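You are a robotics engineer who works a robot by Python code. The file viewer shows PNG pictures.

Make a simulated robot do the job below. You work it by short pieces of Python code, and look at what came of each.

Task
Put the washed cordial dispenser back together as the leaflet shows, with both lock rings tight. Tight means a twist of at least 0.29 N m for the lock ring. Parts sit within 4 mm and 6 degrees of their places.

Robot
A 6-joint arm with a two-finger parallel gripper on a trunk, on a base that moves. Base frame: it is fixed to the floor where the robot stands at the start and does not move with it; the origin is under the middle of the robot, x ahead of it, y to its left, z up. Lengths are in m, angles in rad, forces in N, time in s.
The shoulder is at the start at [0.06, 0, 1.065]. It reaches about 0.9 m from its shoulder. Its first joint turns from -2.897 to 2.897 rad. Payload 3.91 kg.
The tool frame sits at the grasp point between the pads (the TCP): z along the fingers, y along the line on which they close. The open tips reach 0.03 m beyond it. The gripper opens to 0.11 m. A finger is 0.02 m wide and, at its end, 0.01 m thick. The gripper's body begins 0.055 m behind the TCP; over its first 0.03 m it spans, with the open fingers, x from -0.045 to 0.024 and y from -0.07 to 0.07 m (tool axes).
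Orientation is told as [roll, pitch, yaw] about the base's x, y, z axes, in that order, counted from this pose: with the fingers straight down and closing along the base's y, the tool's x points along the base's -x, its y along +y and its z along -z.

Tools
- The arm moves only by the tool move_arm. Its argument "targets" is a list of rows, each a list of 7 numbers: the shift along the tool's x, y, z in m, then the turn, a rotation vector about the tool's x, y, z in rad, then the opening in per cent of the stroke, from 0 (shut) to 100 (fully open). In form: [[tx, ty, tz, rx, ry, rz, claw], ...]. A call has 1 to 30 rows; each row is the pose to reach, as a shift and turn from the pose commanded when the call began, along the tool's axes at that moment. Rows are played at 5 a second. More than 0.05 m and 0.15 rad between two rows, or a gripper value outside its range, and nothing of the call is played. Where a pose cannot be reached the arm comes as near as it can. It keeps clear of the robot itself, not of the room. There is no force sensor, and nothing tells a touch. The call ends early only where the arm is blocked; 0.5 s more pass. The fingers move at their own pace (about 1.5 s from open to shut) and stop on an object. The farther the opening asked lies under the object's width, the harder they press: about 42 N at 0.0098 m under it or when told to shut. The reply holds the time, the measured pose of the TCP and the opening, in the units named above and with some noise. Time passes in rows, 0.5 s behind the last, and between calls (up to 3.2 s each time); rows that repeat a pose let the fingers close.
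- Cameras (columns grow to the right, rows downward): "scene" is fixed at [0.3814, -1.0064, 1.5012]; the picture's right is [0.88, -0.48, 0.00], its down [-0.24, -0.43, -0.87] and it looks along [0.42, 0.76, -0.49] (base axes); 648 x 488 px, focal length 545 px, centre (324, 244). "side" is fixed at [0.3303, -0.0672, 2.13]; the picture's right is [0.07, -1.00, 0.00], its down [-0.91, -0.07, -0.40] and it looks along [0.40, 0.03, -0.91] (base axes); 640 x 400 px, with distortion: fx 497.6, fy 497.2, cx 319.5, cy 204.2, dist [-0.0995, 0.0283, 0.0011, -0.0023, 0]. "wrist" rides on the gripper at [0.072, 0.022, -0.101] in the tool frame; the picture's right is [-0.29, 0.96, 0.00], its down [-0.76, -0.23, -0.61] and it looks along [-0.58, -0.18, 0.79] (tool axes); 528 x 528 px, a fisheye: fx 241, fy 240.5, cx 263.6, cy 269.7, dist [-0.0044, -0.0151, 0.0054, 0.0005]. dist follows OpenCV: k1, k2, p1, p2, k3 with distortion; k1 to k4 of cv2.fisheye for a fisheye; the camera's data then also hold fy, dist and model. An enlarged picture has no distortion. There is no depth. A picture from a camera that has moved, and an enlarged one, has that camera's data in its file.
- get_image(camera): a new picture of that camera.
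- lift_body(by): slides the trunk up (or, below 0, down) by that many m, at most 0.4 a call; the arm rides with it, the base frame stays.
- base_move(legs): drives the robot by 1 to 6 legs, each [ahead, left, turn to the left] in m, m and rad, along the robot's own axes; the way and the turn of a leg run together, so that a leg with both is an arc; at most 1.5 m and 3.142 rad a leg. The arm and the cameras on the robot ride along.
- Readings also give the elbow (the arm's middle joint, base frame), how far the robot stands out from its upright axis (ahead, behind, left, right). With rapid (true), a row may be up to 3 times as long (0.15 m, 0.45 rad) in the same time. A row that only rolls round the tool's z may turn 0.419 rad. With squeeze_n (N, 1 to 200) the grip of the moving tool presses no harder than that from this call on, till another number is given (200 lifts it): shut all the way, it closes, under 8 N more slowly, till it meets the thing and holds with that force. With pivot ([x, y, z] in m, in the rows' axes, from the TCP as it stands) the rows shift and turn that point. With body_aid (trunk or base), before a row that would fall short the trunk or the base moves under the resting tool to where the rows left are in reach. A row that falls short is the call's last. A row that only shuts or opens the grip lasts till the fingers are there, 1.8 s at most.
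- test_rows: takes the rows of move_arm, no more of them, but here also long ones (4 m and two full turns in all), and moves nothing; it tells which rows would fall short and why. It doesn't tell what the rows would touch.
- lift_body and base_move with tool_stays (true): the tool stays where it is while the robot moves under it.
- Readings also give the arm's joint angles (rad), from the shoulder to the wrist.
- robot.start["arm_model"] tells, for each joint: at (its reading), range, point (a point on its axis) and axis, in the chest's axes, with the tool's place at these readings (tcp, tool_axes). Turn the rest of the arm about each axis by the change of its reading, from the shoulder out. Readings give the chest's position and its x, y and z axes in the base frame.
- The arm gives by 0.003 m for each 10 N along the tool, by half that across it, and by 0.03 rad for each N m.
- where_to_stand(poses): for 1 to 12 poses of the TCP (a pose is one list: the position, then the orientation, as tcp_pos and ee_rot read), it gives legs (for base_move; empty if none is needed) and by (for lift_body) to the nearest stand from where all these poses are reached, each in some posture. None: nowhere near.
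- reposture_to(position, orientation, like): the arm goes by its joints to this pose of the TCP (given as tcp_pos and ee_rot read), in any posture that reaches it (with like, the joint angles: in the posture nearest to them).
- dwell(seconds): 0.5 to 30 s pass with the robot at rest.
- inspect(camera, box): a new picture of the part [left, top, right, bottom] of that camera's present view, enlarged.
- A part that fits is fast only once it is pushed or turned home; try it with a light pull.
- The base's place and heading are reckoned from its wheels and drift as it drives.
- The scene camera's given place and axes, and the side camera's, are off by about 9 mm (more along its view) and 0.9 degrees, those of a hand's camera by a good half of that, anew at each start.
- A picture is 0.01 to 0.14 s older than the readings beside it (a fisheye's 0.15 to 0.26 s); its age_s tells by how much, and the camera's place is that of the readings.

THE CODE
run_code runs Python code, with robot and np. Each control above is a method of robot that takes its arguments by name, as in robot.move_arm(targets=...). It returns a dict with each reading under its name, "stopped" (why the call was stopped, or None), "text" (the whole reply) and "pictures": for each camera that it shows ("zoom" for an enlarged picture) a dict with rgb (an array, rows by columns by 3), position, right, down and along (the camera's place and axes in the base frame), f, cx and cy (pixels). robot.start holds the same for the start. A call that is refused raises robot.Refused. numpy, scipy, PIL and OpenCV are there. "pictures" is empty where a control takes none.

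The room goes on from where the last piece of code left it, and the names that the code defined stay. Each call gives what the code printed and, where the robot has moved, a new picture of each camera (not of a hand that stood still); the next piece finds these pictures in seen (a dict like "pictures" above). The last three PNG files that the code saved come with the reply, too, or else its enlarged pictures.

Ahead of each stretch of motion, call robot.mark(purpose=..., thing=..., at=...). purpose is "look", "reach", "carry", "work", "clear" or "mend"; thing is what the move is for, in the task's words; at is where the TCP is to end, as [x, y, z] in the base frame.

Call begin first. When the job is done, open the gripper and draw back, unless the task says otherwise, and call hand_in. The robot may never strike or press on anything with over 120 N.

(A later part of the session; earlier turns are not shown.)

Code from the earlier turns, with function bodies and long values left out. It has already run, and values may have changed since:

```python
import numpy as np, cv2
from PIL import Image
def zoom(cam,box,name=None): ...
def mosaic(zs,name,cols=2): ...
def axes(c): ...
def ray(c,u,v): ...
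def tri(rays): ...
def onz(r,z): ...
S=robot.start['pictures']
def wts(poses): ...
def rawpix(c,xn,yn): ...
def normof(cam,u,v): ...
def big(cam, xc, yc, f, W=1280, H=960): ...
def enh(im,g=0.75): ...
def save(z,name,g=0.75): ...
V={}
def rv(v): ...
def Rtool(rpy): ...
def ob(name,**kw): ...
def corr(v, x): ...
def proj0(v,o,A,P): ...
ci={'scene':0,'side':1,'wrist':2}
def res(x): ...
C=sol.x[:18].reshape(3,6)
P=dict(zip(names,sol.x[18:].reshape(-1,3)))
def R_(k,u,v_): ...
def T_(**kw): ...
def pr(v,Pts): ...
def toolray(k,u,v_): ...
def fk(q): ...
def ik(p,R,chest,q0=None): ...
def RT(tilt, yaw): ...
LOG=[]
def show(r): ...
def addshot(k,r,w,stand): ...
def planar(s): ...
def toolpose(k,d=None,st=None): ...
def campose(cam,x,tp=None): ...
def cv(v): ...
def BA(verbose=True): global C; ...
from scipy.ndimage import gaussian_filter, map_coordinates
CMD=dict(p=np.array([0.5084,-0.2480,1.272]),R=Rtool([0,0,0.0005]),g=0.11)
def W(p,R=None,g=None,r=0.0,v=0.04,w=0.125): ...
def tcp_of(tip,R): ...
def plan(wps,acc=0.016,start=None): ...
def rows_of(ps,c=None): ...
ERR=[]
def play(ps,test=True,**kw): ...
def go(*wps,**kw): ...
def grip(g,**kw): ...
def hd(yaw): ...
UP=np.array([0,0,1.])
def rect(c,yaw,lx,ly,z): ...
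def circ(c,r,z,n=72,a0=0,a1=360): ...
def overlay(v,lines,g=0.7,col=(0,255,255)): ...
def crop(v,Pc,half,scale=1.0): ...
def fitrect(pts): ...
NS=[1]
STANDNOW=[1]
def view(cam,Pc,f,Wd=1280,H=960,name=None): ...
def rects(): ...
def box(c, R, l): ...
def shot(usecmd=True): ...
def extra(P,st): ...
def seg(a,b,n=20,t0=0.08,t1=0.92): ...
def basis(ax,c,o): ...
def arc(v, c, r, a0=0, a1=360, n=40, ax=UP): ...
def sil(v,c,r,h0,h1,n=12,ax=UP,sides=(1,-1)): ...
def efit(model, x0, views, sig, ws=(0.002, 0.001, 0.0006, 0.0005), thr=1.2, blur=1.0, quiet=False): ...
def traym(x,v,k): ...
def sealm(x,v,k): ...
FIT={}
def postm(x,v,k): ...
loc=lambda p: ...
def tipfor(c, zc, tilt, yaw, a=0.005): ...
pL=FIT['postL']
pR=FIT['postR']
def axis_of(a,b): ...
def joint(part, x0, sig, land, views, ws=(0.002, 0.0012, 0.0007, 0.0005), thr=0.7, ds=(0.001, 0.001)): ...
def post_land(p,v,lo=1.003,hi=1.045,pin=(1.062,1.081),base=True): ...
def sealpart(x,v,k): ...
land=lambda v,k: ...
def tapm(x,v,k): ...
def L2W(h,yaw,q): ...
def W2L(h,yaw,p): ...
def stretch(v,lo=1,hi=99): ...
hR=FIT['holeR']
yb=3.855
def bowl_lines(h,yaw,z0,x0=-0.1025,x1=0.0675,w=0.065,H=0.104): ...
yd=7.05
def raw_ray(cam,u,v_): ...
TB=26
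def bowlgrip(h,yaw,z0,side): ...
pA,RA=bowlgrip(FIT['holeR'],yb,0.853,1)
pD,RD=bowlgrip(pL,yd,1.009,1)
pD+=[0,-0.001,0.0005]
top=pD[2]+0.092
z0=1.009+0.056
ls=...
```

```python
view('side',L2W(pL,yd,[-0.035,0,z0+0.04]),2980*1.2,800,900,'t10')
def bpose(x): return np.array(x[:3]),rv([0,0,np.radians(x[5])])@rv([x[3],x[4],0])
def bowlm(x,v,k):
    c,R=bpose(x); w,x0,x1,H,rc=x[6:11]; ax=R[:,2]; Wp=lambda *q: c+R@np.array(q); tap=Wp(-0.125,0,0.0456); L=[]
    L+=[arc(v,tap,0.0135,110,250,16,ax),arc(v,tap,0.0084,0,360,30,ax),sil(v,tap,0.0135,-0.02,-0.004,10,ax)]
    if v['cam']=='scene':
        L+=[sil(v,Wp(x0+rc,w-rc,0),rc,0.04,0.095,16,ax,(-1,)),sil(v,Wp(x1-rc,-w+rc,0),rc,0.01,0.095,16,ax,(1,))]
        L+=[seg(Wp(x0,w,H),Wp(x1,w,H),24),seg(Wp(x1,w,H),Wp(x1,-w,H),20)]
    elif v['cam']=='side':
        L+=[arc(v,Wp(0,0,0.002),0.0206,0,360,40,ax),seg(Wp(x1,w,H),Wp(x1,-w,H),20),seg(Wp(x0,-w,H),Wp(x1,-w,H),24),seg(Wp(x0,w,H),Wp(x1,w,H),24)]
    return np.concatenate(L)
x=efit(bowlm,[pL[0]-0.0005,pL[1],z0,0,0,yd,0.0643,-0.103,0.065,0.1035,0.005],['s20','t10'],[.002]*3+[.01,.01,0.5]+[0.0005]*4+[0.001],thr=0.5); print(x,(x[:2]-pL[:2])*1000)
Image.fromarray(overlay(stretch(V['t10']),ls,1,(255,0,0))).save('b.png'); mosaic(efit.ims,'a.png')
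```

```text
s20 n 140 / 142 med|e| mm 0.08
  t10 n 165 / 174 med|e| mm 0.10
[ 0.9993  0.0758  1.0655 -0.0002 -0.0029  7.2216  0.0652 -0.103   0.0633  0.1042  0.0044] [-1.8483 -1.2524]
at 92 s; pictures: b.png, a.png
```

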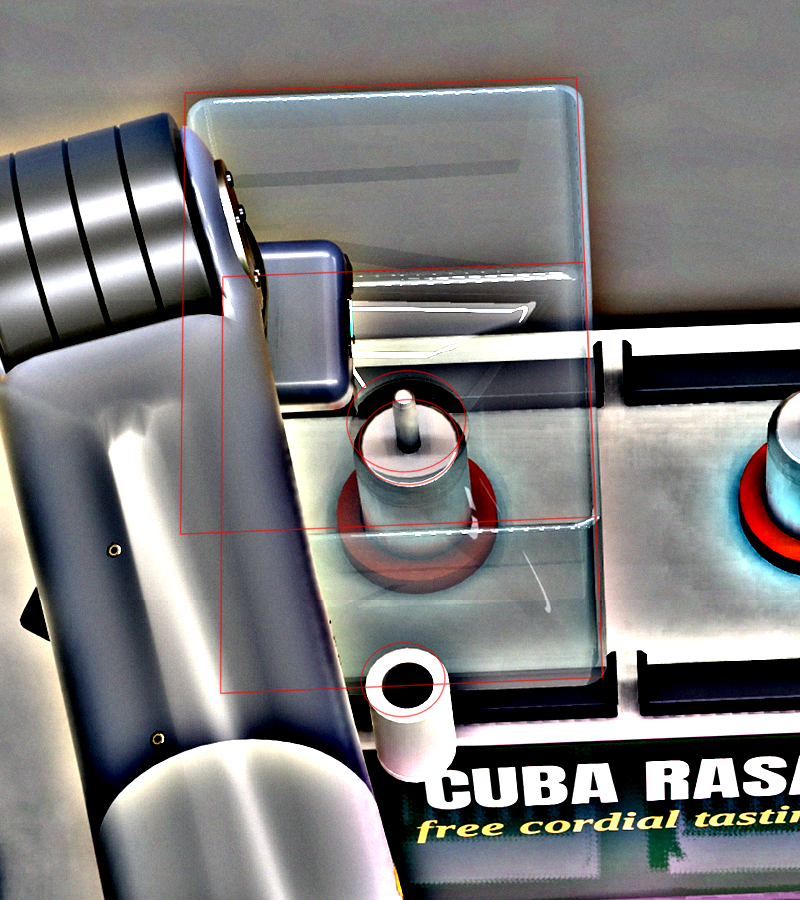

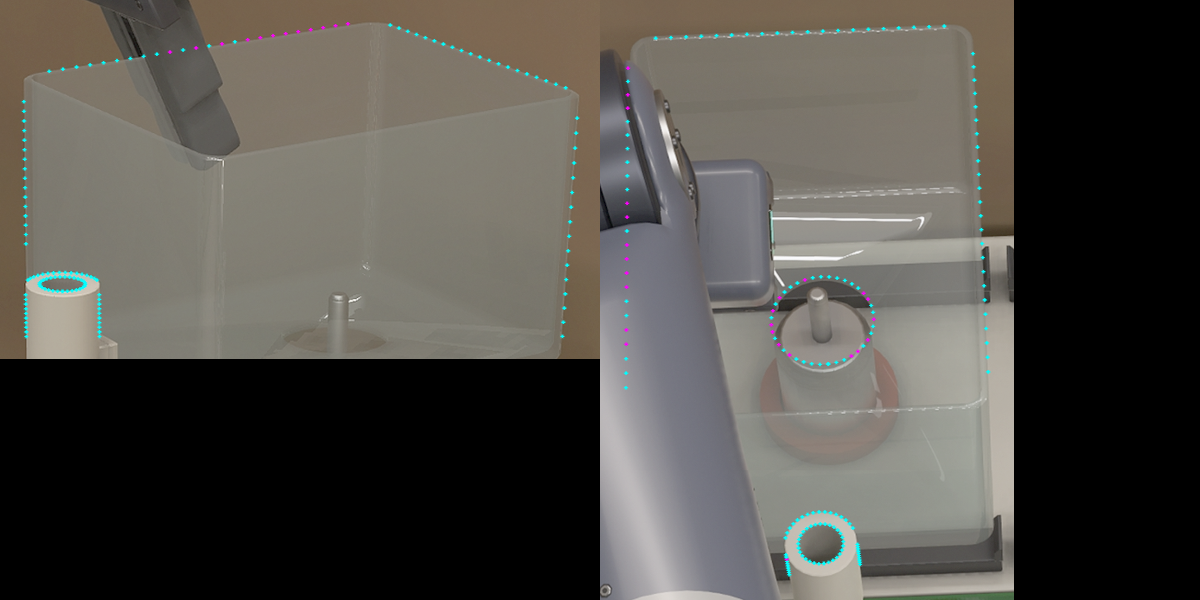

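```python
def corrected(c_now,c_want,dyaw=0,dR=None):
    # command that moves the held point c_now to c_want, turning about it
    Rz=rv([0,0,np.radians(dyaw)])@(np.eye(3) if dR is None else dR); return np.array(c_want)+Rz@(CMD['p']-c_now),Rz@CMD['R']
xb=x.copy(); p0,R1=corrected(x[:3],[pL[0]-0.0001,pL[1],x[2]],yd-x[5]); dz=x[2]-1.009
go(W(p0-0.005*UP,R1,r=0.003,v=0.005),W(p0-0.021*UP,v=0.006))
assert ERR[-1][2]<2.5
go(W(p0-(dz-0.012)*UP,v=0.012),W(p0-(dz+0.001)*UP,v=0.005))
shot(False)
view('side',L2W(pL,yd,[-0.035,0,1.05]),2980*1.2,800,900,'t11'); view('scene',L2W(pL,yd,[-0.035,0,1.05]),3270*1.3,1000,800,'s21')
x=efit(bowlm,[pL[0],pL[1],1.009,0,0,yd,*xb[6:]],['s21','t11'],[.002]*3+[.01,.01,0.5]+[0.0002]*5,thr=0.5); print(x,(x[:2]-pL[:2])*1000); save(V['s21'],'a.png',0.6)
```

```text
n 4 t 92.7 tcp [0.9606, 0.1348, 1.1349] err mm [-1.9 -1.  -0.6] mrad [ 0. -0.  3.] open 0.0029 q [-0.33  1.1   0.44 -0.1   1.16  0.23] chest z 1.1457
n 6 t 94.2 tcp [0.9611, 0.1362, 1.1006] err mm [-1.4  0.4  1.7] mrad [-1. -1.  3.] open 0.0029 q [-0.33  1.12  0.51 -0.1   1.07  0.24] chest z 1.1458
  s21 n 139 / 142 med|e| mm 0.14
  t11 n 152 / 174 med|e| mm 0.17
[ 1.0012  0.0768  1.0097 -0.0038 -0.0032  7.0062  0.0649 -0.1033  0.0634  0.1044  0.0043] [ 0.0618 -0.2246]
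at 94 s; pictures: scene, wrist, side, a.png
```

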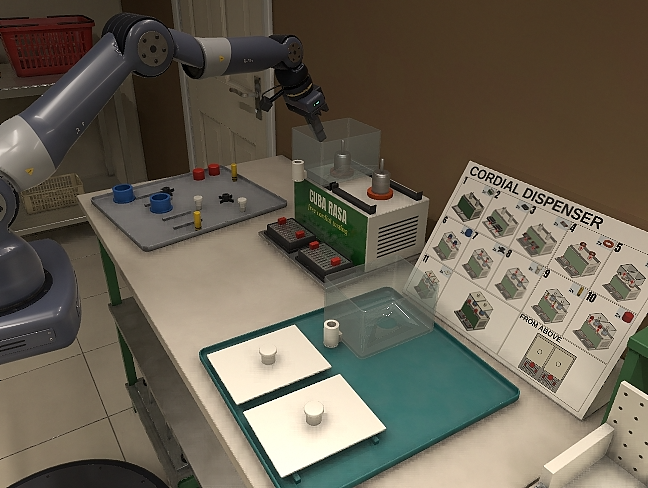

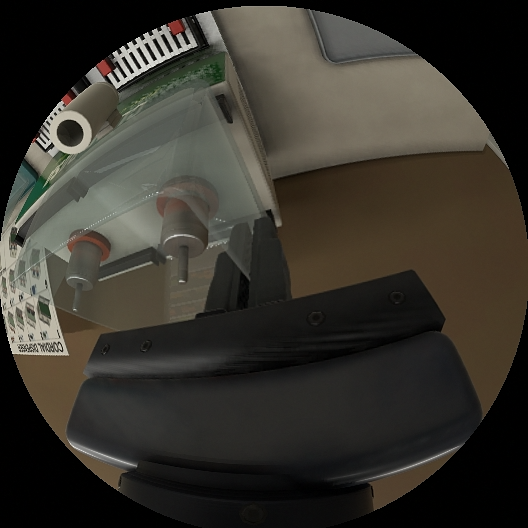

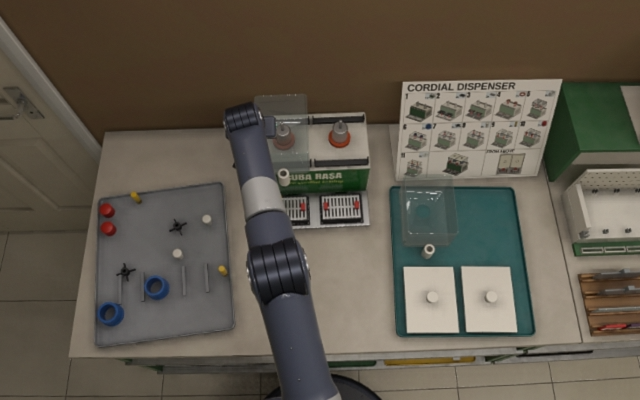

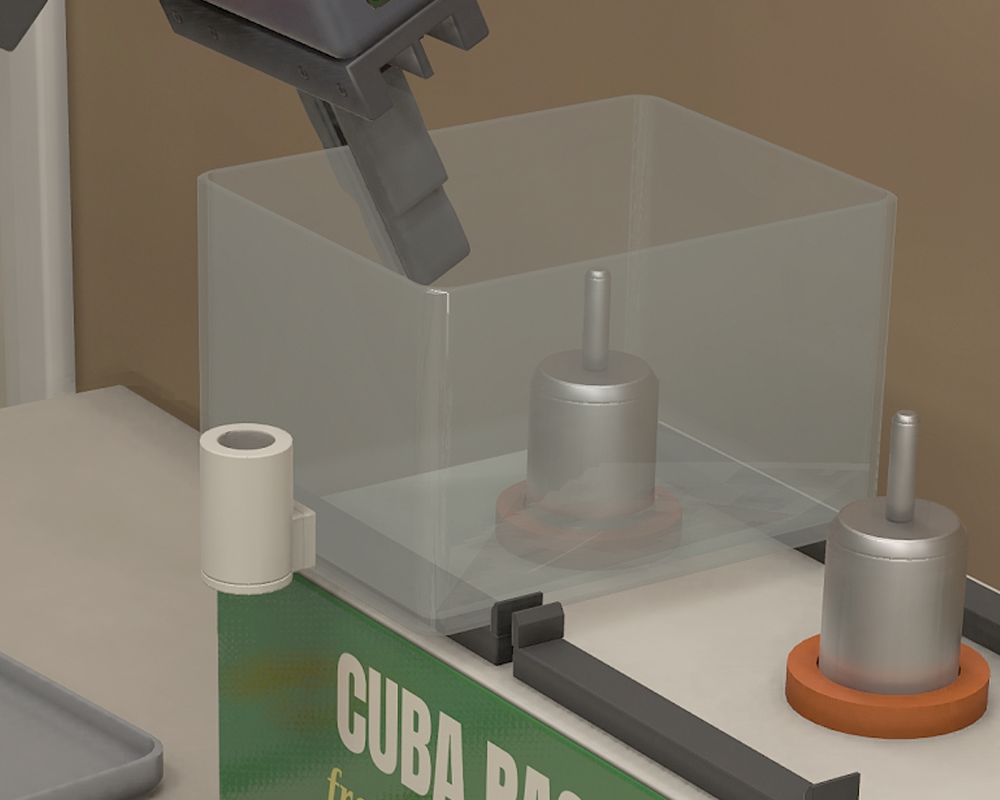

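```python
BOWL={'L':x.copy()}
robot.mark(purpose='clear',thing='bowl',at=(CMD['p']+0.07*UP).tolist())
grip(0.026)
pA,RA=bowlgrip(FIT['holeL'],yb,0.853,-1); pA+=[-0.0008,-0.0008,0]
robot.mark(purpose='reach',thing='bowl',at=pA.tolist())
go(W(CMD['p']+0.075*UP-0.015*hd(7),r=0.02),W([0.89,-0.16,1.17],RT(TB,5.5),r=0.1),W(pA+0.16*UP,RA,r=0.09),W(pA+0.055*UP,RA,v=0.035),W(pA,v=0.02))
grip(0)
pD,RD=bowlgrip(pR,yd,1.009,-1); pD+=[0.0005,-0.0005,0.0005]
robot.mark(purpose='carry',thing='bowl',at=pD.tolist())
top=pD[2]+0.092
go(W(CMD['p']+0.02*UP,v=0.012),W([CMD['p'][0]-0.003,CMD['p'][1],top],r=0.09,v=0.035),W(pD+0.092*UP,RD,r=0.008,v=0.03),W(pD+0.056*UP,RD,v=0.012))
shot(); z0=1.009+0.056
view('side',L2W(pR,yd,[-0.035,0,z0+0.04]),2980*1.2,800,900,'t12'); view('scene',L2W(pR,yd,[-0.035,0,z0+0.03]),3270*1.3,1200,900,'s22')
ls=bowl_lines(pR,yd,z0,x1=0.0635,w=0.065)+[circ(pR,0.0206,z0+0.003),circ(L2W(pR,yd,[-0.125,0,0]),0.0135,z0+0.0456),circ(pR,0.0175,1.0545)]
Image.fromarray(overlay('s22',ls)).save('a.png'); Image.fromarray(overlay('t12',ls)).save('b.png')
```

```text
n 1 t 95.0 tcp [0.9623, 0.1347, 1.0982] err mm [-0.2 -1.1 -0.7] mrad [-2.  2.  4.] open 0.026 q [-0.33  1.12  0.51 -0.1   1.07  0.24] chest z 1.1457
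n 22 t 100.5 tcp [0.86, -0.381, 0.9436] err mm [-0.1 -1.1 -0.4] mrad [-3. -2.  1.] open 0.026 q [ 0.53  1.14  0.96  0.4   0.69 -0.87] chest z 1.1461
n 1 t 101.2 tcp [0.8595, -0.381, 0.9451] err mm [-0.6 -1.1  1.1] mrad [-2. -0. -0.] open 0.0028 q [ 0.53  1.14  0.96  0.4   0.69 -0.86] chest z 1.1461
n 21 t 105.9 tcp [0.9931, -0.1357, 1.1561] err mm [-1.3 -0.9 -0.4] mrad [-2. -1.  1.] open 0.0028 q [ 0.09  1.1   0.38  0.1   1.22 -0.23] chest z 1.1465
at 106 s; pictures: scene, wrist, side, a.png, b.png
```

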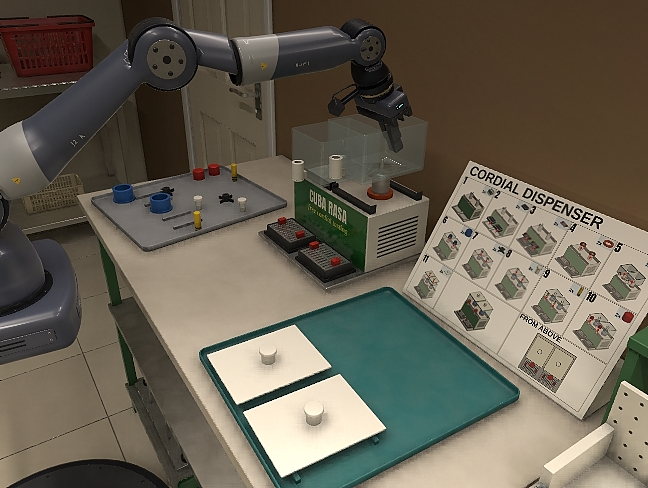

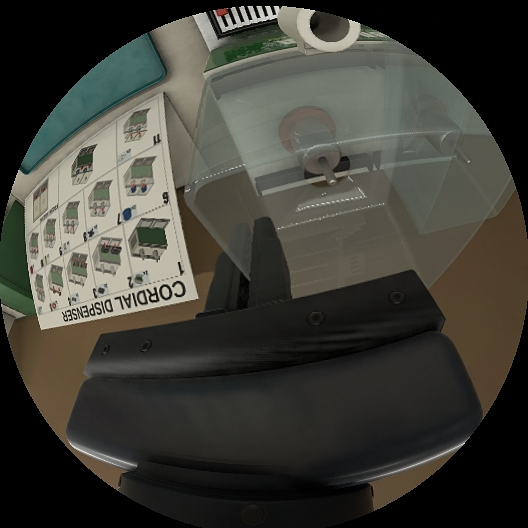

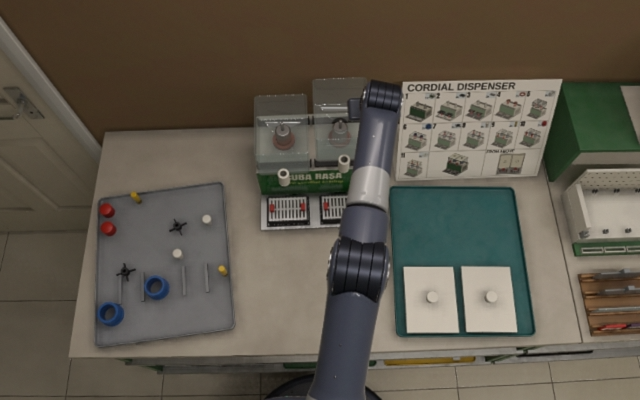

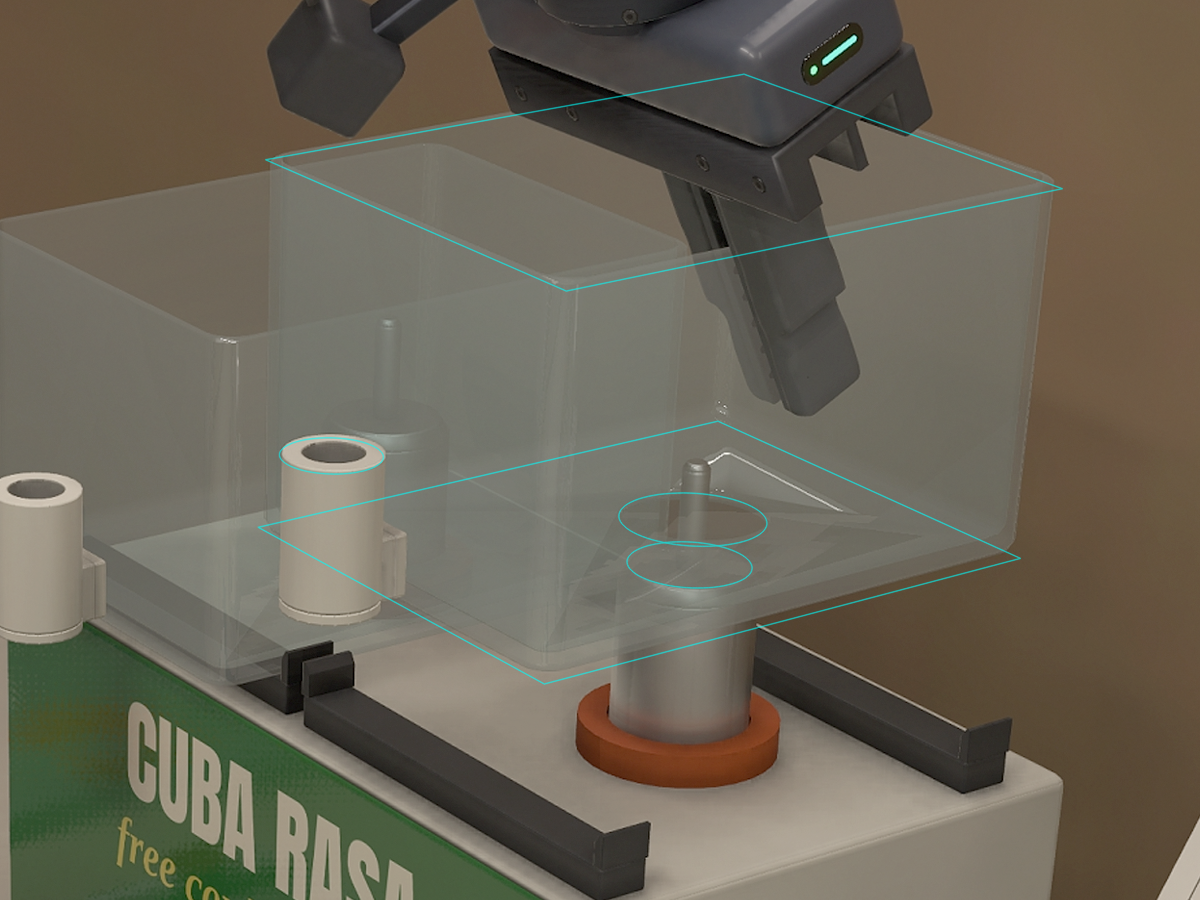

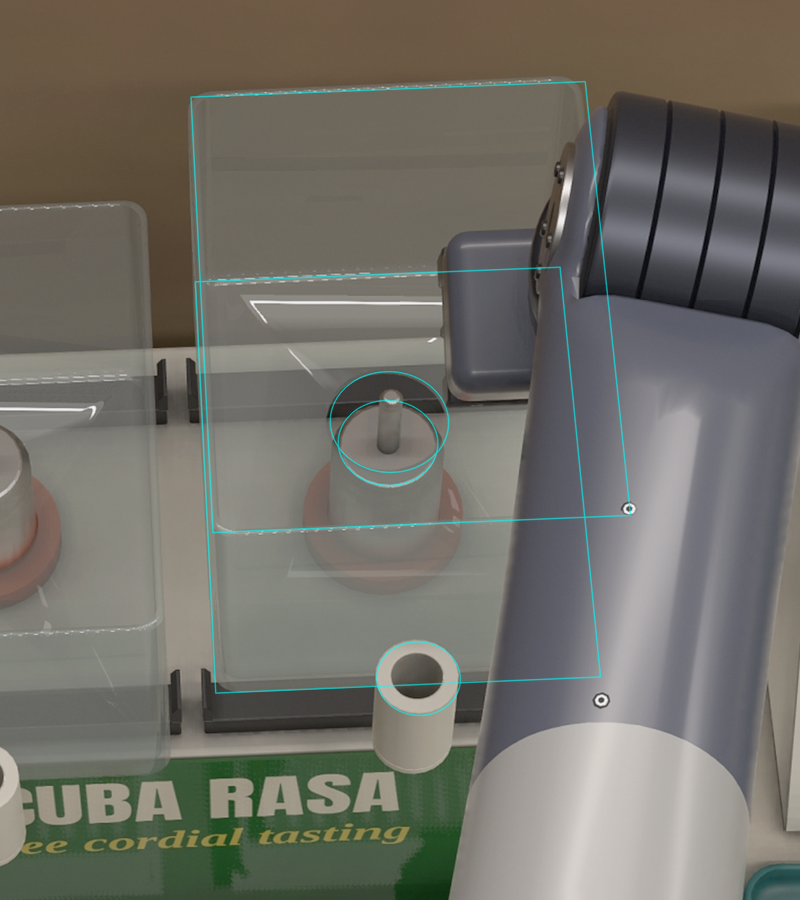

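```python
def bowlm2(x,v,k):
    c,R=bpose(x); w,x0,x1,H,rc=x[6:11]; ax=R[:,2]; Wp=lambda *q: c+R@np.array(q); tap=Wp(-0.125,0,0.0456); L=[]
    L+=[arc(v,tap,0.0135,110,250,16,ax),arc(v,tap,0.0084,0,360,30,ax),sil(v,tap,0.0135,-0.02,-0.004,10,ax)]
    if v['cam']=='scene':
        L+=[sil(v,Wp(x0+rc,w-rc,0),rc,0.04,0.095,16,ax,(-1,)),sil(v,Wp(x1-rc,-w+rc,0),rc,0.01,0.095,16,ax,(1,))]
        L+=[seg(Wp(x0,w,H),Wp(x1,w,H),14,0.06,0.45),seg(Wp(x1,w,H),Wp(x1,-w,H),10,0.65,0.92)]
    elif v['cam']=='side':
        L+=[arc(v,Wp(0,0,0.002),0.0206,0,360,40,ax),seg(Wp(x1,w,H),Wp(x1,-w,H),20),seg(Wp(x0,w,H),Wp(x1,w,H),24)]
    return np.concatenate(L)
x=efit(bowlm2,[pR[0],pR[1],z0+0.001,0,0,yd,*xb[6:]],['s22','t12'],[.002]*3+[.01,.01,0.5]+[0.0002]*5,thr=0.5); print(x,(x[:2]-pR[:2])*1000); mosaic(efit.ims,'a.png')
```

```text
s22 n 122 / 122 med|e| mm 0.07
  t12 n 143 / 150 med|e| mm 0.16
[ 1.0201 -0.067   1.0661 -0.0048 -0.0043  7.2669  0.0641 -0.1026  0.0629  0.1046  0.0025] [0.9636 0.801 ]
at 106 s; pictures: a.png
```

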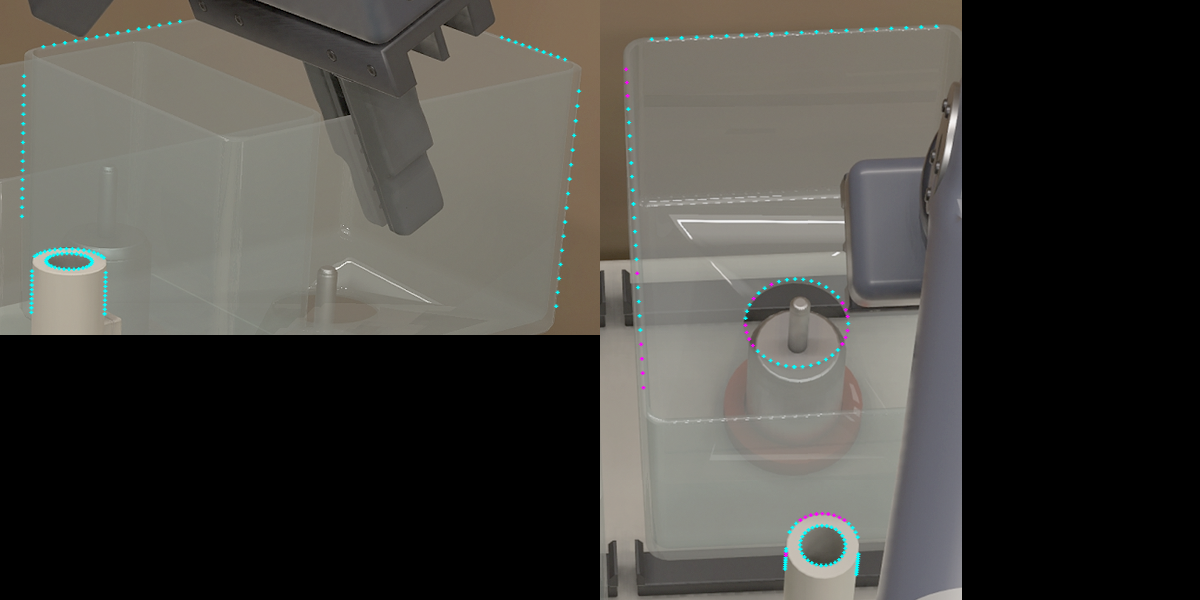

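```python
p0,R1=corrected(x[:3],[x[0]-0.001,x[1]-0.0006,x[2]],-0.12); dz=x[2]-1.0095
go(W(p0-0.005*UP,R1,r=0.003,v=0.005),W(p0-0.021*UP,v=0.006))
assert ERR[-1][2]<2.5
go(W(p0-(dz-0.012)*UP,v=0.012),W(p0-(dz+0.001)*UP,v=0.005))
shot(False)
view('side',L2W(pR,yd,[-0.035,0,1.05]),2980*1.2,800,900,'t13'); view('scene',L2W(pR,yd,[-0.035,0.04,1.05]),3270*1.3,1300,900,'s23')
x=efit(bowlm2,[pR[0],pR[1],1.0095,0,0,yd,*xb[6:]],['s23','t13'],[.002]*3+[.01,.01,0.5]+[0.0001]*5,thr=0.5); print(x,(x[:2]-pR[:2])*1000); save(V['s23'],'a.png',0.6)
```

```text
n 4 t 107.0 tcp [0.9934, -0.1364, 1.1361] err mm [ 0.1 -1.   0.6] mrad [-2. -1.  3.] open 0.0028 q [ 0.09  1.1   0.44  0.1   1.16 -0.24] chest z 1.1465
n 6 t 108.5 tcp [0.9932, -0.134, 1.1011] err mm [-0.1  1.4  2.2] mrad [ 2. -2. -0.] open 0.0028 q [ 0.09  1.11  0.51  0.11  1.07 -0.24] chest z 1.1466
  s23 n 115 / 122 med|e| mm 0.07
  t13 n 137 / 150 med|e| mm 0.12
[ 1.0194 -0.067   1.0099  0.0032 -0.0048  7.1884  0.0668 -0.1031  0.0633  0.1044  0.0075] [0.2482 0.7921]
at 109 s; pictures: scene, wrist, side, a.png
```

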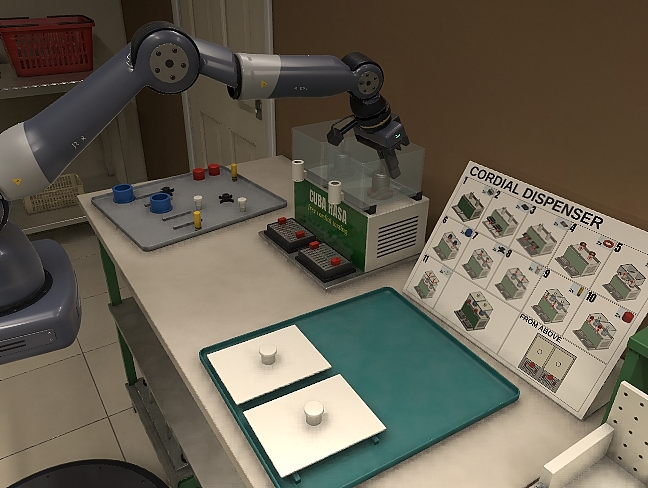

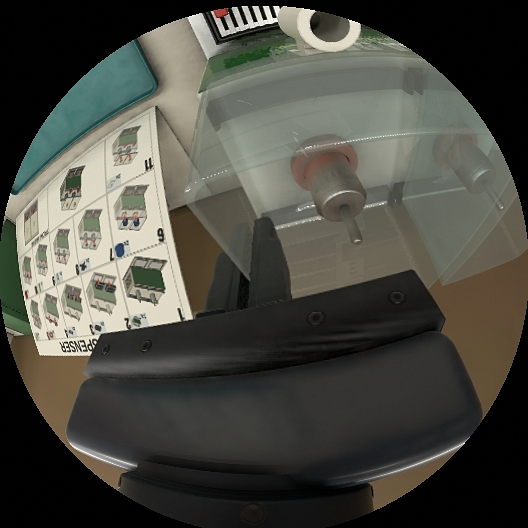

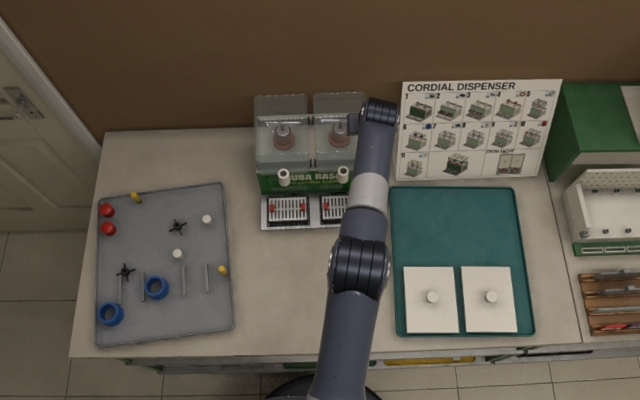

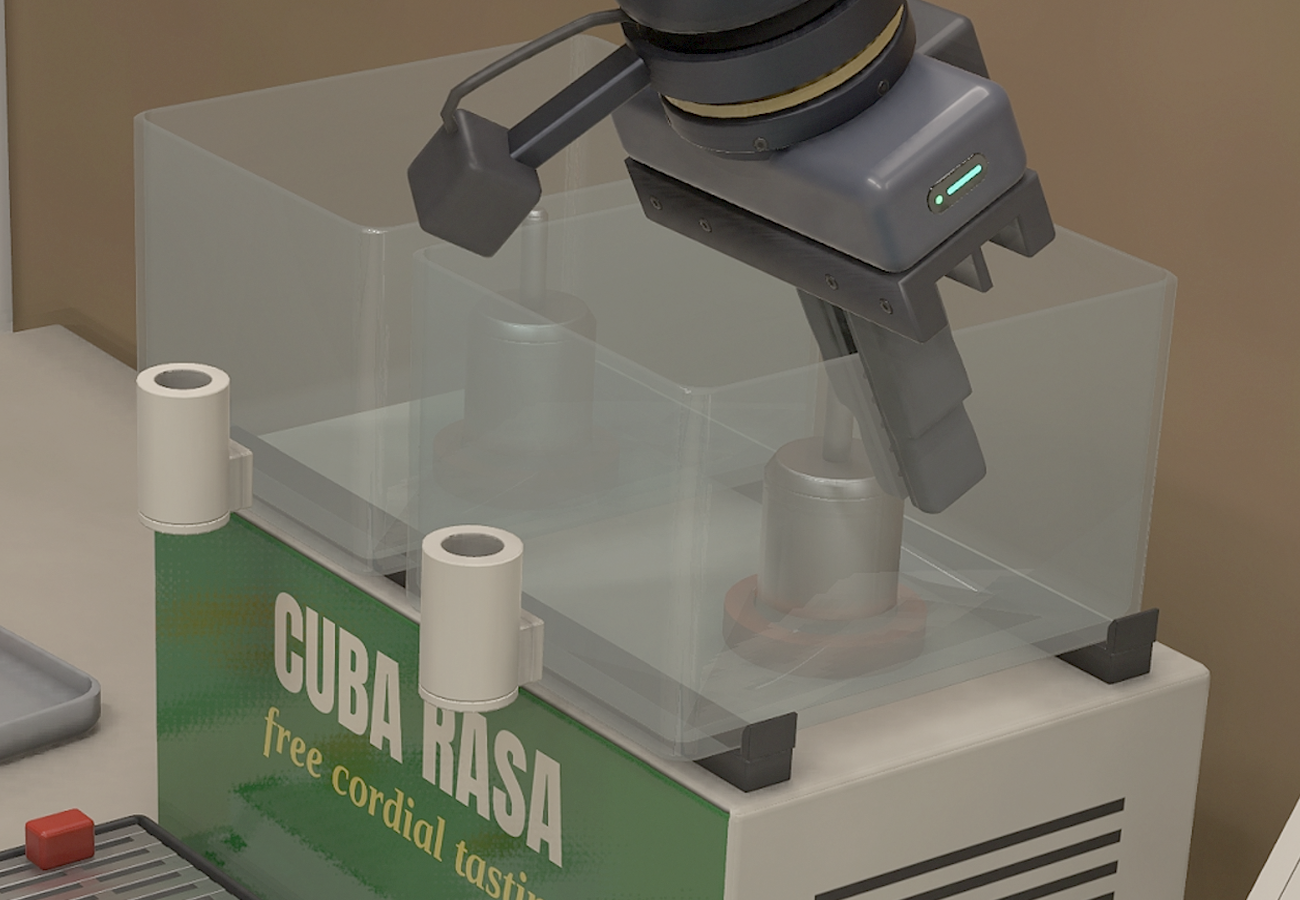

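```python
BOWL['R']=x.copy()
def toolboxes(g):
    B=[]
    def ab(x0,x1,y0,y1,z0,z1): B.append((np.array([(x0+x1)/2,(y0+y1)/2,(z0+z1)/2]),np.eye(3),np.array([abs(x1-x0),abs(y1-y0),abs(z1-z0)])))
    for s in(1,-1):
        ab(-.01,.01,s*g/2,s*(g/2+.0105),.010,.03); ab(-.0105,.0105,s*g/2,s*(g/2+.0155),-.044,.010); ab(-.0125,.0125,s*g/2,s*(g/2+.016),-.055,-.044)
    ab(-.0232,.0232,-.0565,.0565,-.076,-.055); ab(-.024,.024,-.056,.056,-.105,-.076); ab(-.045,-.024,-.018,.018,-.099,-.062)
    o,A=campose('wrist',C[2],(np.zeros(3),np.eye(3))); B.append((o-A[2]*0.0145,A.T,np.array([0.024,0.024,0.025])))
    return B
def toollines(p,R,g):
    L=[]
    for c,Rb,l in toolboxes(g):
        a,b=box(p+R@c,R@Rb,l); L+=[a,b]+[np.array([a[i],b[i]]) for i in range(4)]
    return L
mosaic([overlay(crop('s7',toolpose(1)[0]+[-0.02,0,0.055],(420,480),0.8),toollines(*toolpose(1),0.11),0.5),overlay(crop('s23',CMD['p']+[-0.04,0,0.04],(370,300),1.0),toollines(*toolpose(NS[0]),0.003),0.5)],'a.png')
def poly(c,R,rad,ph,z,n=12):
    t=np.radians(ph+15+30*np.arange(n+1)); return c+np.stack([rad/np.cos(np.pi/n)*np.cos(t),rad/np.cos(np.pi/n)*np.sin(t),np.full(n+1,z)],1)@R.T
def ringm(x,v,k):
    c=x[:3]; q=poly(c,np.eye(3),x[3],x[4],0)
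    return np.concatenate([seg(q[i],q[i+1],5,0.15,0.85) for i in range(12)]+[arc(v,c,x[5],0,360,40),arc(v,c-x[7]*UP,x[6],-70,70,24)])
ims=[]
for n,vs in(('ringA',['s1','t1']),('ringB',['s1','t1'])):
    best=[]
    for ph in (0,10,20):
        y=efit(ringm,[*P[n],0.026,ph,0.0205,0.031,0.036],vs,[.002]*4+[10]+[.002]*3,quiet=True,ws=(0.0015,0.001,0.0006,0.0005,0.0005)); print(n,y)
    FIT[n]=y; ims+=efit.ims
mosaic(ims,'b.png')
```

```text
ringA [ 0.537   0.4859  0.8875  0.0261 10.6577  0.0207  0.0299  0.0346]
ringA [ 0.537   0.4859  0.8875  0.0261 10.6902  0.0207  0.0299  0.0345]
ringA [ 0.537   0.4859  0.8875  0.0261 10.6466  0.0207  0.03    0.0344]
ringB [  0.6162   0.3796   0.8876   0.0261 -10.3444   0.0207   0.0315   0.0356]
ringB [ 0.6162  0.3796  0.8876  0.0261 19.6567  0.0207  0.0314  0.0356]
ringB [ 0.6162  0.3796  0.8876  0.0261 19.7175  0.0207  0.0315  0.0356]
at 109 s; pictures: a.png, b.png
```

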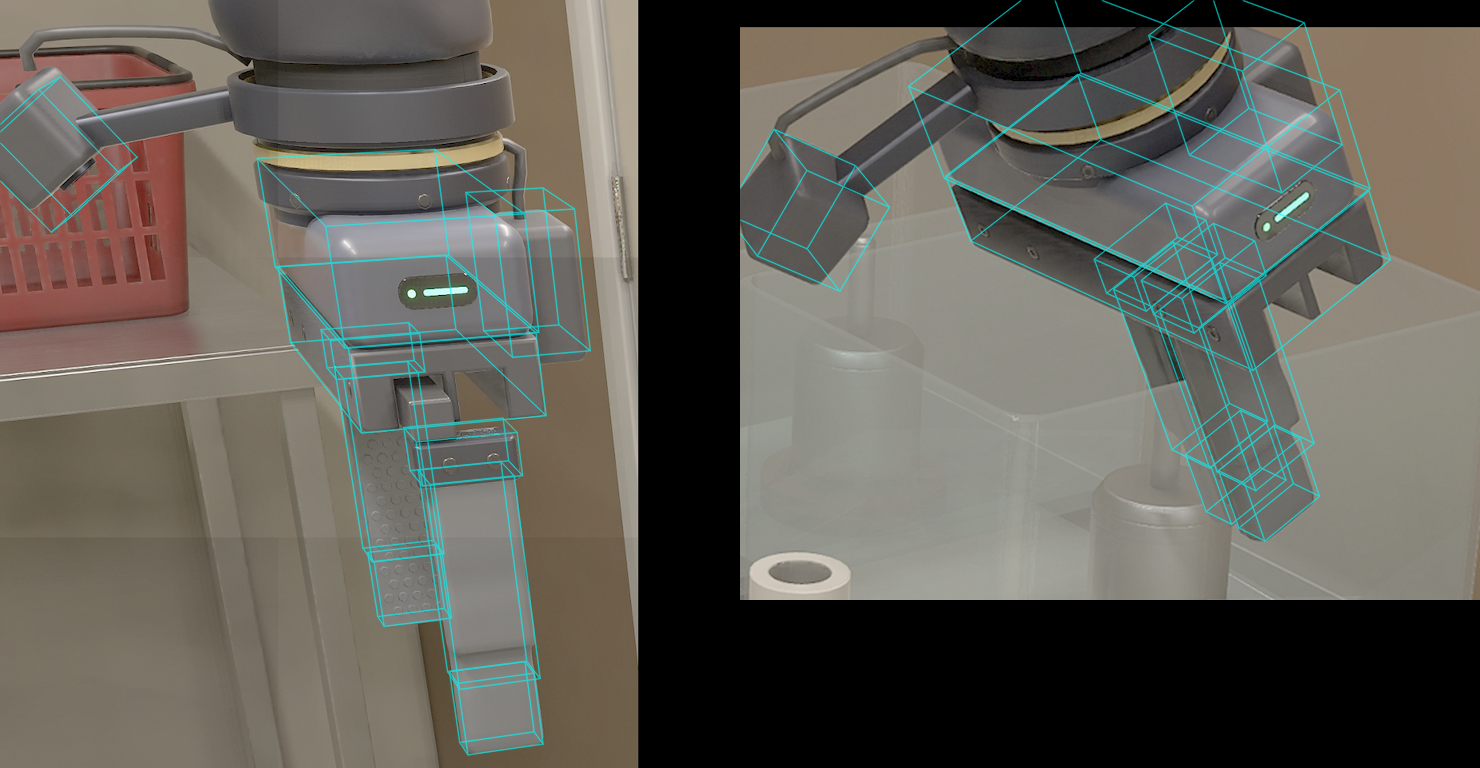

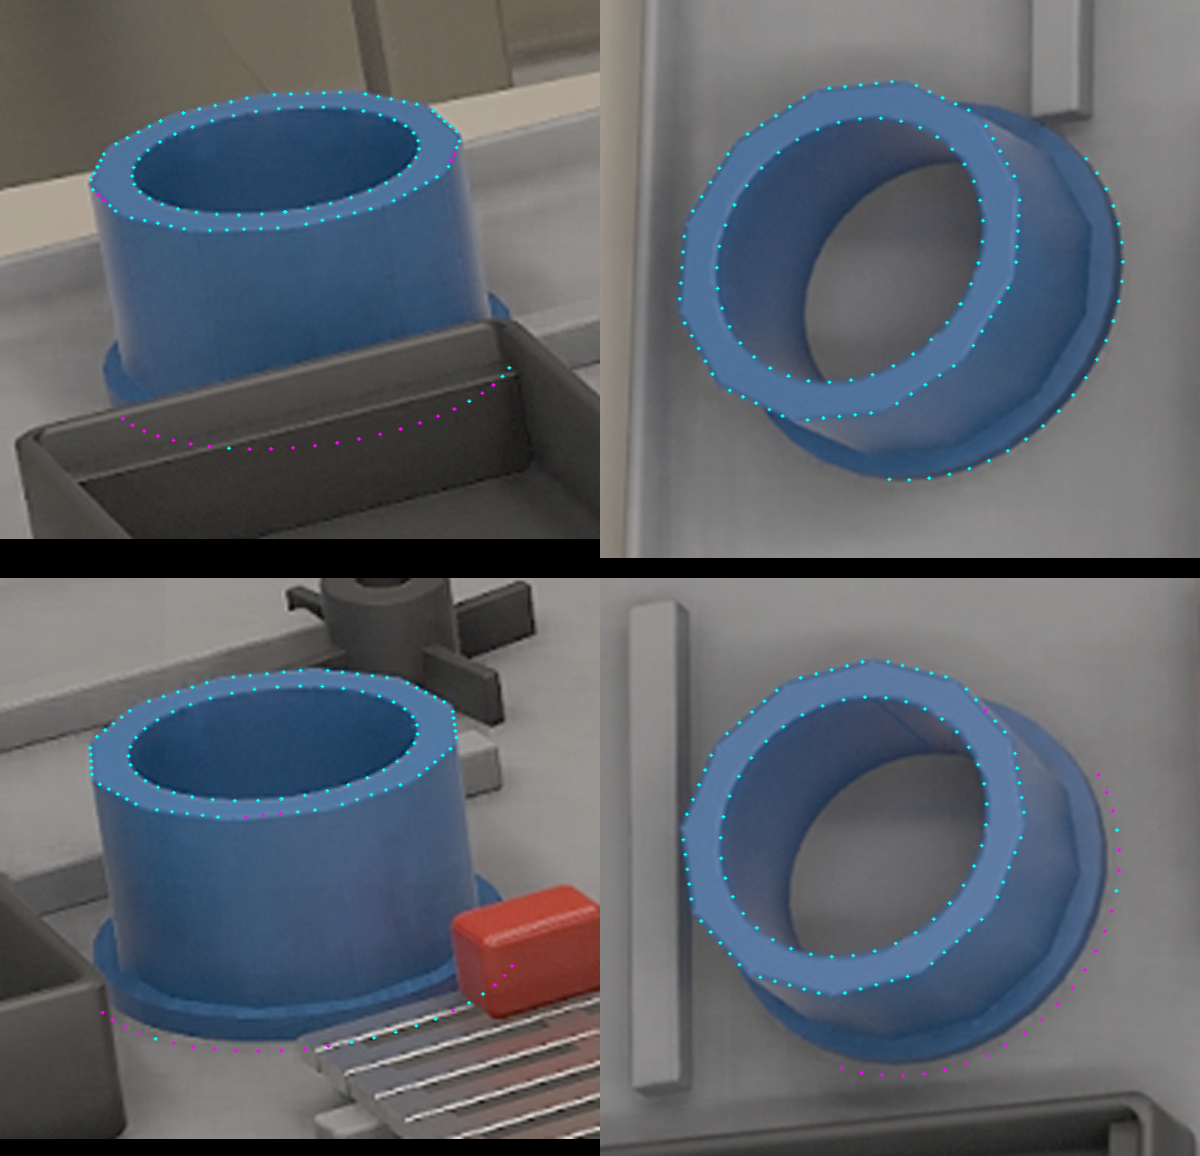

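```python
def toolpts(g):
    Q=[];I=[]
    for i,(c,Rb,l) in enumerate(toolboxes(g)):
        a,b=box(c,Rb,l)
        for p,q in [(a[j],a[j+1]) for j in range(4)]+[(b[j],b[j+1]) for j in range(4)]+[(a[j],b[j]) for j in range(4)]:
            n=max(3,int(np.linalg.norm(p-q)/0.0015)); Q.append(np.linspace(p,q,n)); I+=[i]*n
    return np.concatenate(Q),np.array(I)
def sdbox(p,lo,hi):
    d=np.maximum(np.array(lo)-p,p-np.array(hi)); return np.linalg.norm(np.maximum(d,0),axis=1)+np.minimum(d.max(1),0)
ZR=1.1142
def clearance(p,R,g,extra_pts=None):
    Q,I=toolpts(g); Wd=p+Q@R.T
    if extra_pts is not None: Wd=np.r_[Wd,extra_pts]; I=np.r_[I,[-1]*len(extra_pts)]
    best=(1,None)
    for h in(pL,pR):
        q=W2L(h,yd,Wd)
        for lo,hi in(((-0.103,0.0615,1.0),(0.064,0.065,ZR)),((-0.103,-0.065,1.0),(0.064,-0.0615,ZR)),((-0.103,-0.065,1.0),(-0.0995,0.065,ZR)),((0.0605,-0.065,1.0),(0.064,0.065,ZR))):
            d=sdbox(q,lo,hi); j=d.argmin()
            if d[j]<best[0]: best=(round(float(d[j]),4),int(I[j]))
    return best
for creep in (0,0.009):
    ch=np.array([0.1983,-0.0874,1.147])+creep*hd(5.7)
    for tilt,ov in((20,0.0078),(21,0.007),(22,0.0063),(23.5,0.005)):
        out=[]
        for h,y0 in((pL,12.5),(pR,1.4)):
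            for dy in(-30,30):
                p,R=tipfor(h,1.0478-ov,tilt,y0+dy,0.006); q,e=ik(p,R,ch); out.append((round(q[2],2),round(e*1000,1),clearance(p,R,0.060)))
        print(creep,tilt,ov,out)
```

```text
0 20 0.0078 [(np.float64(0.03), np.float64(7.0), (0.0012, 6)), (np.float64(0.03), np.float64(7.0), (0.0012, 6)), (np.float64(0.03), np.float64(7.2), (0.0012, 6)), (np.float64(0.03), np.float64(7.0), (0.0012, 6))]
0 21 0.007 [(np.float64(0.03), np.float64(4.3), (0.0012, 6)), (np.float64(0.03), np.float64(4.3), (0.0012, 6)), (np.float64(0.03), np.float64(4.5), (0.0012, 6)), (np.float64(0.03), np.float64(4.4), (0.0012, 6))]
0 22 0.0063 [(np.float64(0.03), np.float64(1.6), (0.0012, 6)), (np.float64(0.03), np.float64(1.6), (0.0012, 6)), (np.float64(0.03), np.float64(1.8), (0.0012, 6)), (np.float64(0.03), np.float64(1.7), (0.0012, 6))]
0 23.5 0.005 [(np.float64(0.1), np.float64(0.0), (0.0013, 6)), (np.float64(0.1), np.float64(0.0), (0.0013, 6)), (np.float64(0.1), np.float64(0.0), (0.0013, 6)), (np.float64(0.1), np.float64(0.0), (0.0013, 6))]
0.009 20 0.0078 [(np.float64(0.04), np.float64(0.0), (0.0012, 6)), (np.float64(0.05), np.float64(0.0), (0.0012, 6)), (np.float64(0.04), np.float64(0.0), (0.0012, 6)), (np.float64(0.04), np.float64(0.0), (0.0012, 6))]
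0.009 21 0.007 [(np.float64(0.12), np.float64(0.0), (0.0012, 6)), (np.float64(0.12), np.float64(0.0), (0.0012, 6)), (np.float64(0.11), np.float64(0.0), (0.0012, 6)), (np.float64(0.12), np.float64(0.0), (0.0012, 6))]
0.009 22 0.0063 [(np.float64(0.18), np.float64(0.0), (0.0012, 6)), (np.float64(0.18), np.float64(0.0), (0.0012, 6)), (np.float64(0.17), np.float64(0.0), (0.0012, 6)), (np.float64(0.18), np.float64(0.0), (0.0012, 6))]
0.009 23.5 0.005 [(np.float64(0.25), np.float64(0.0), (0.0013, 6)), (np.float64(0.25), np.float64(0.0), (0.0013, 6)), (np.float64(0.25), np.float64(0.0), (0.0013, 6)), (np.float64(0.25), np.float64(0.0), (0.0013, 6))]
at 109 s; pictures: none, as the robot has not moved
```

```python
robot.mark(purpose='clear',thing='bowl',at=(CMD['p']+0.07*UP).tolist())
grip(0.026)
TR_=21.5; OV=0.0068
rb=FIT['ringB']; pA,RA=tipfor(rb,rb[2]-OV,TR_,rb[4]+30,0.006)
robot.mark(purpose='reach',thing='lock ring',at=pA.tolist())
go(W(CMD['p']+0.075*UP-0.015*hd(7),r=0.02),W([0.78,0.05,1.17],RT(24,22),0.064,r=0.12),W(pA+0.13*UP-0.009*hd(5.7),RA,0.064,r=0.07),W(pA+0.04*UP-0.009*hd(5.7),RA,v=0.03))
b0=np.array(LOG[-1]['robot x, y, heading'])
r=robot.base_move(legs=[[0.009,0.0009,0]]); show(r); print(b0, r['text'])
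```

```text
n 1 t 109.3 tcp [0.9938, -0.1348, 1.0992] err mm [0.5 0.6 0.3] mrad [ 1. -0.  0.] open 0.0257 q [ 0.09  1.12  0.51  0.11  1.07 -0.24] chest z 1.1465
n 23 t 114.9 tcp [0.6048, 0.3755, 0.9514] err mm [ 0.8  0.6 -1. ] mrad [-2.  4. -4.] open 0.0637 q [-0.94  0.92  1.38 -0.05  0.47  0.12] chest z 1.1461
stopped: None | t 115.8 tcp [0.6118, 0.3754, 0.9515] rot [0.002, -0.371, 0.863] open 0.0637 
 q [-0.935, 0.92, 0.0, 1.384, -0.054, 0.466, 0.117] base [0.2054, -0.0806, -0.003] chest [0.2071, -0.084, 1.1468]
[ 0.1983 -0.0874 -0.    ] time_s: 115.8
tcp_pos: [0.6118, 0.3754, 0.9515]
ee_rot: [0.002, -0.371, 0.863]
opening: 0.0637
joint angles: [-0.935, 0.92, 0.0, 1.384, -0.054, 0.466, 0.117]
elbow: [0.4261, 0.1319, 1.3885]
trunk travel left (down, up): [-0.587, 0.003]
robot x, y, heading: [0.2054, -0.0806, -0.003]
stands out: [0.451, 0.296, 0.503, 0.296]
chest position: [0.2071, -0.084, 1.1468]
chest axes: [[1.0, 0.0003, -0.0003], [-0.0003, 1.0, -0.0015], [0.0003, 0.0015, 1.0]]
at 116 s; pictures: scene, wrist, side
```

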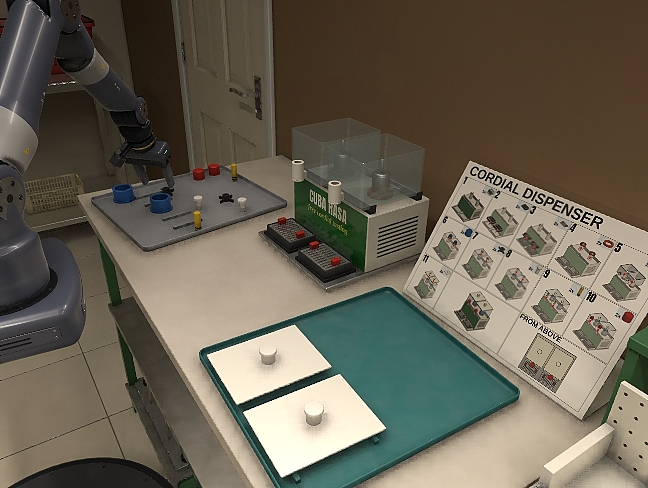

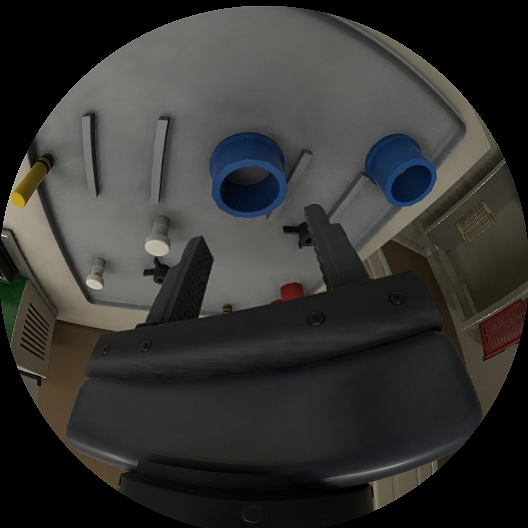

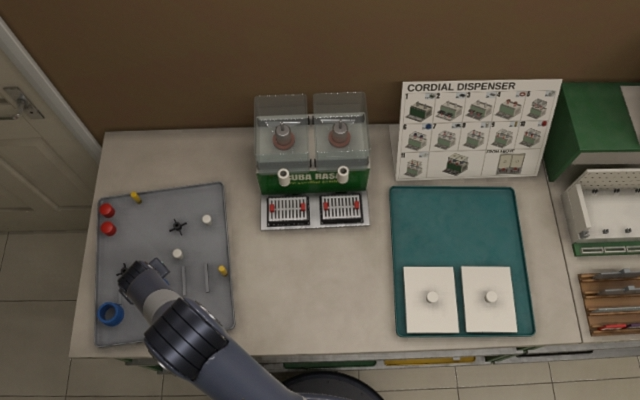

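```python
print([ (l['chest position'],l['robot x, y, heading']) for l in LOG[-6:]])
CMDold=dict(CMD); r=LOG[-1]
STANDNOW[0]=1
shot(False)
V['t14']=big('side',*normof('side',315,380),2980,800,300); V['t14']['shot']=NS[0]
view('wrist',rb[:3]+[0.0,0.0,0.0],520,1400,700,'w27'); view('scene',CMD['p']+[0,0,0.02],3270*1.3,800,700,'s24')
ls=[poly(FIT[n][:3],np.eye(3),0.0261,FIT[n][4],0) for n in('ringA','ringB')]+[circ(P[n],0.0045,P[n][2]) for n in('impA','impB','pisN','capA','capB')]
Image.fromarray(overlay('w27',ls)).save('a.png'); Image.fromarray(overlay('s24',toollines(*toolpose(NS[0]),0.064)[:28],0.6)).save('b.png')
mosaic([enh(V['t7']['rgb'],0.5),enh(V['t14']['rgb'],0.5)],'c.png',1)
```

```text
[([0.1996, -0.0862, 1.1465], [0.1983, -0.0874, -0.0]), ([0.1997, -0.0862, 1.1465], [0.1983, -0.0874, -0.0]), ([0.1994, -0.0862, 1.1466], [0.1983, -0.0874, -0.0]), ([0.1994, -0.0862, 1.1465], [0.1983, -0.0874, -0.0]), ([0.1982, -0.0843, 1.1461], [0.1983, -0.0874, -0.0]), ([0.2071, -0.084, 1.1468], [0.2054, -0.0806, -0.003])]
at 116 s; pictures: a.png, b.png, c.png
```

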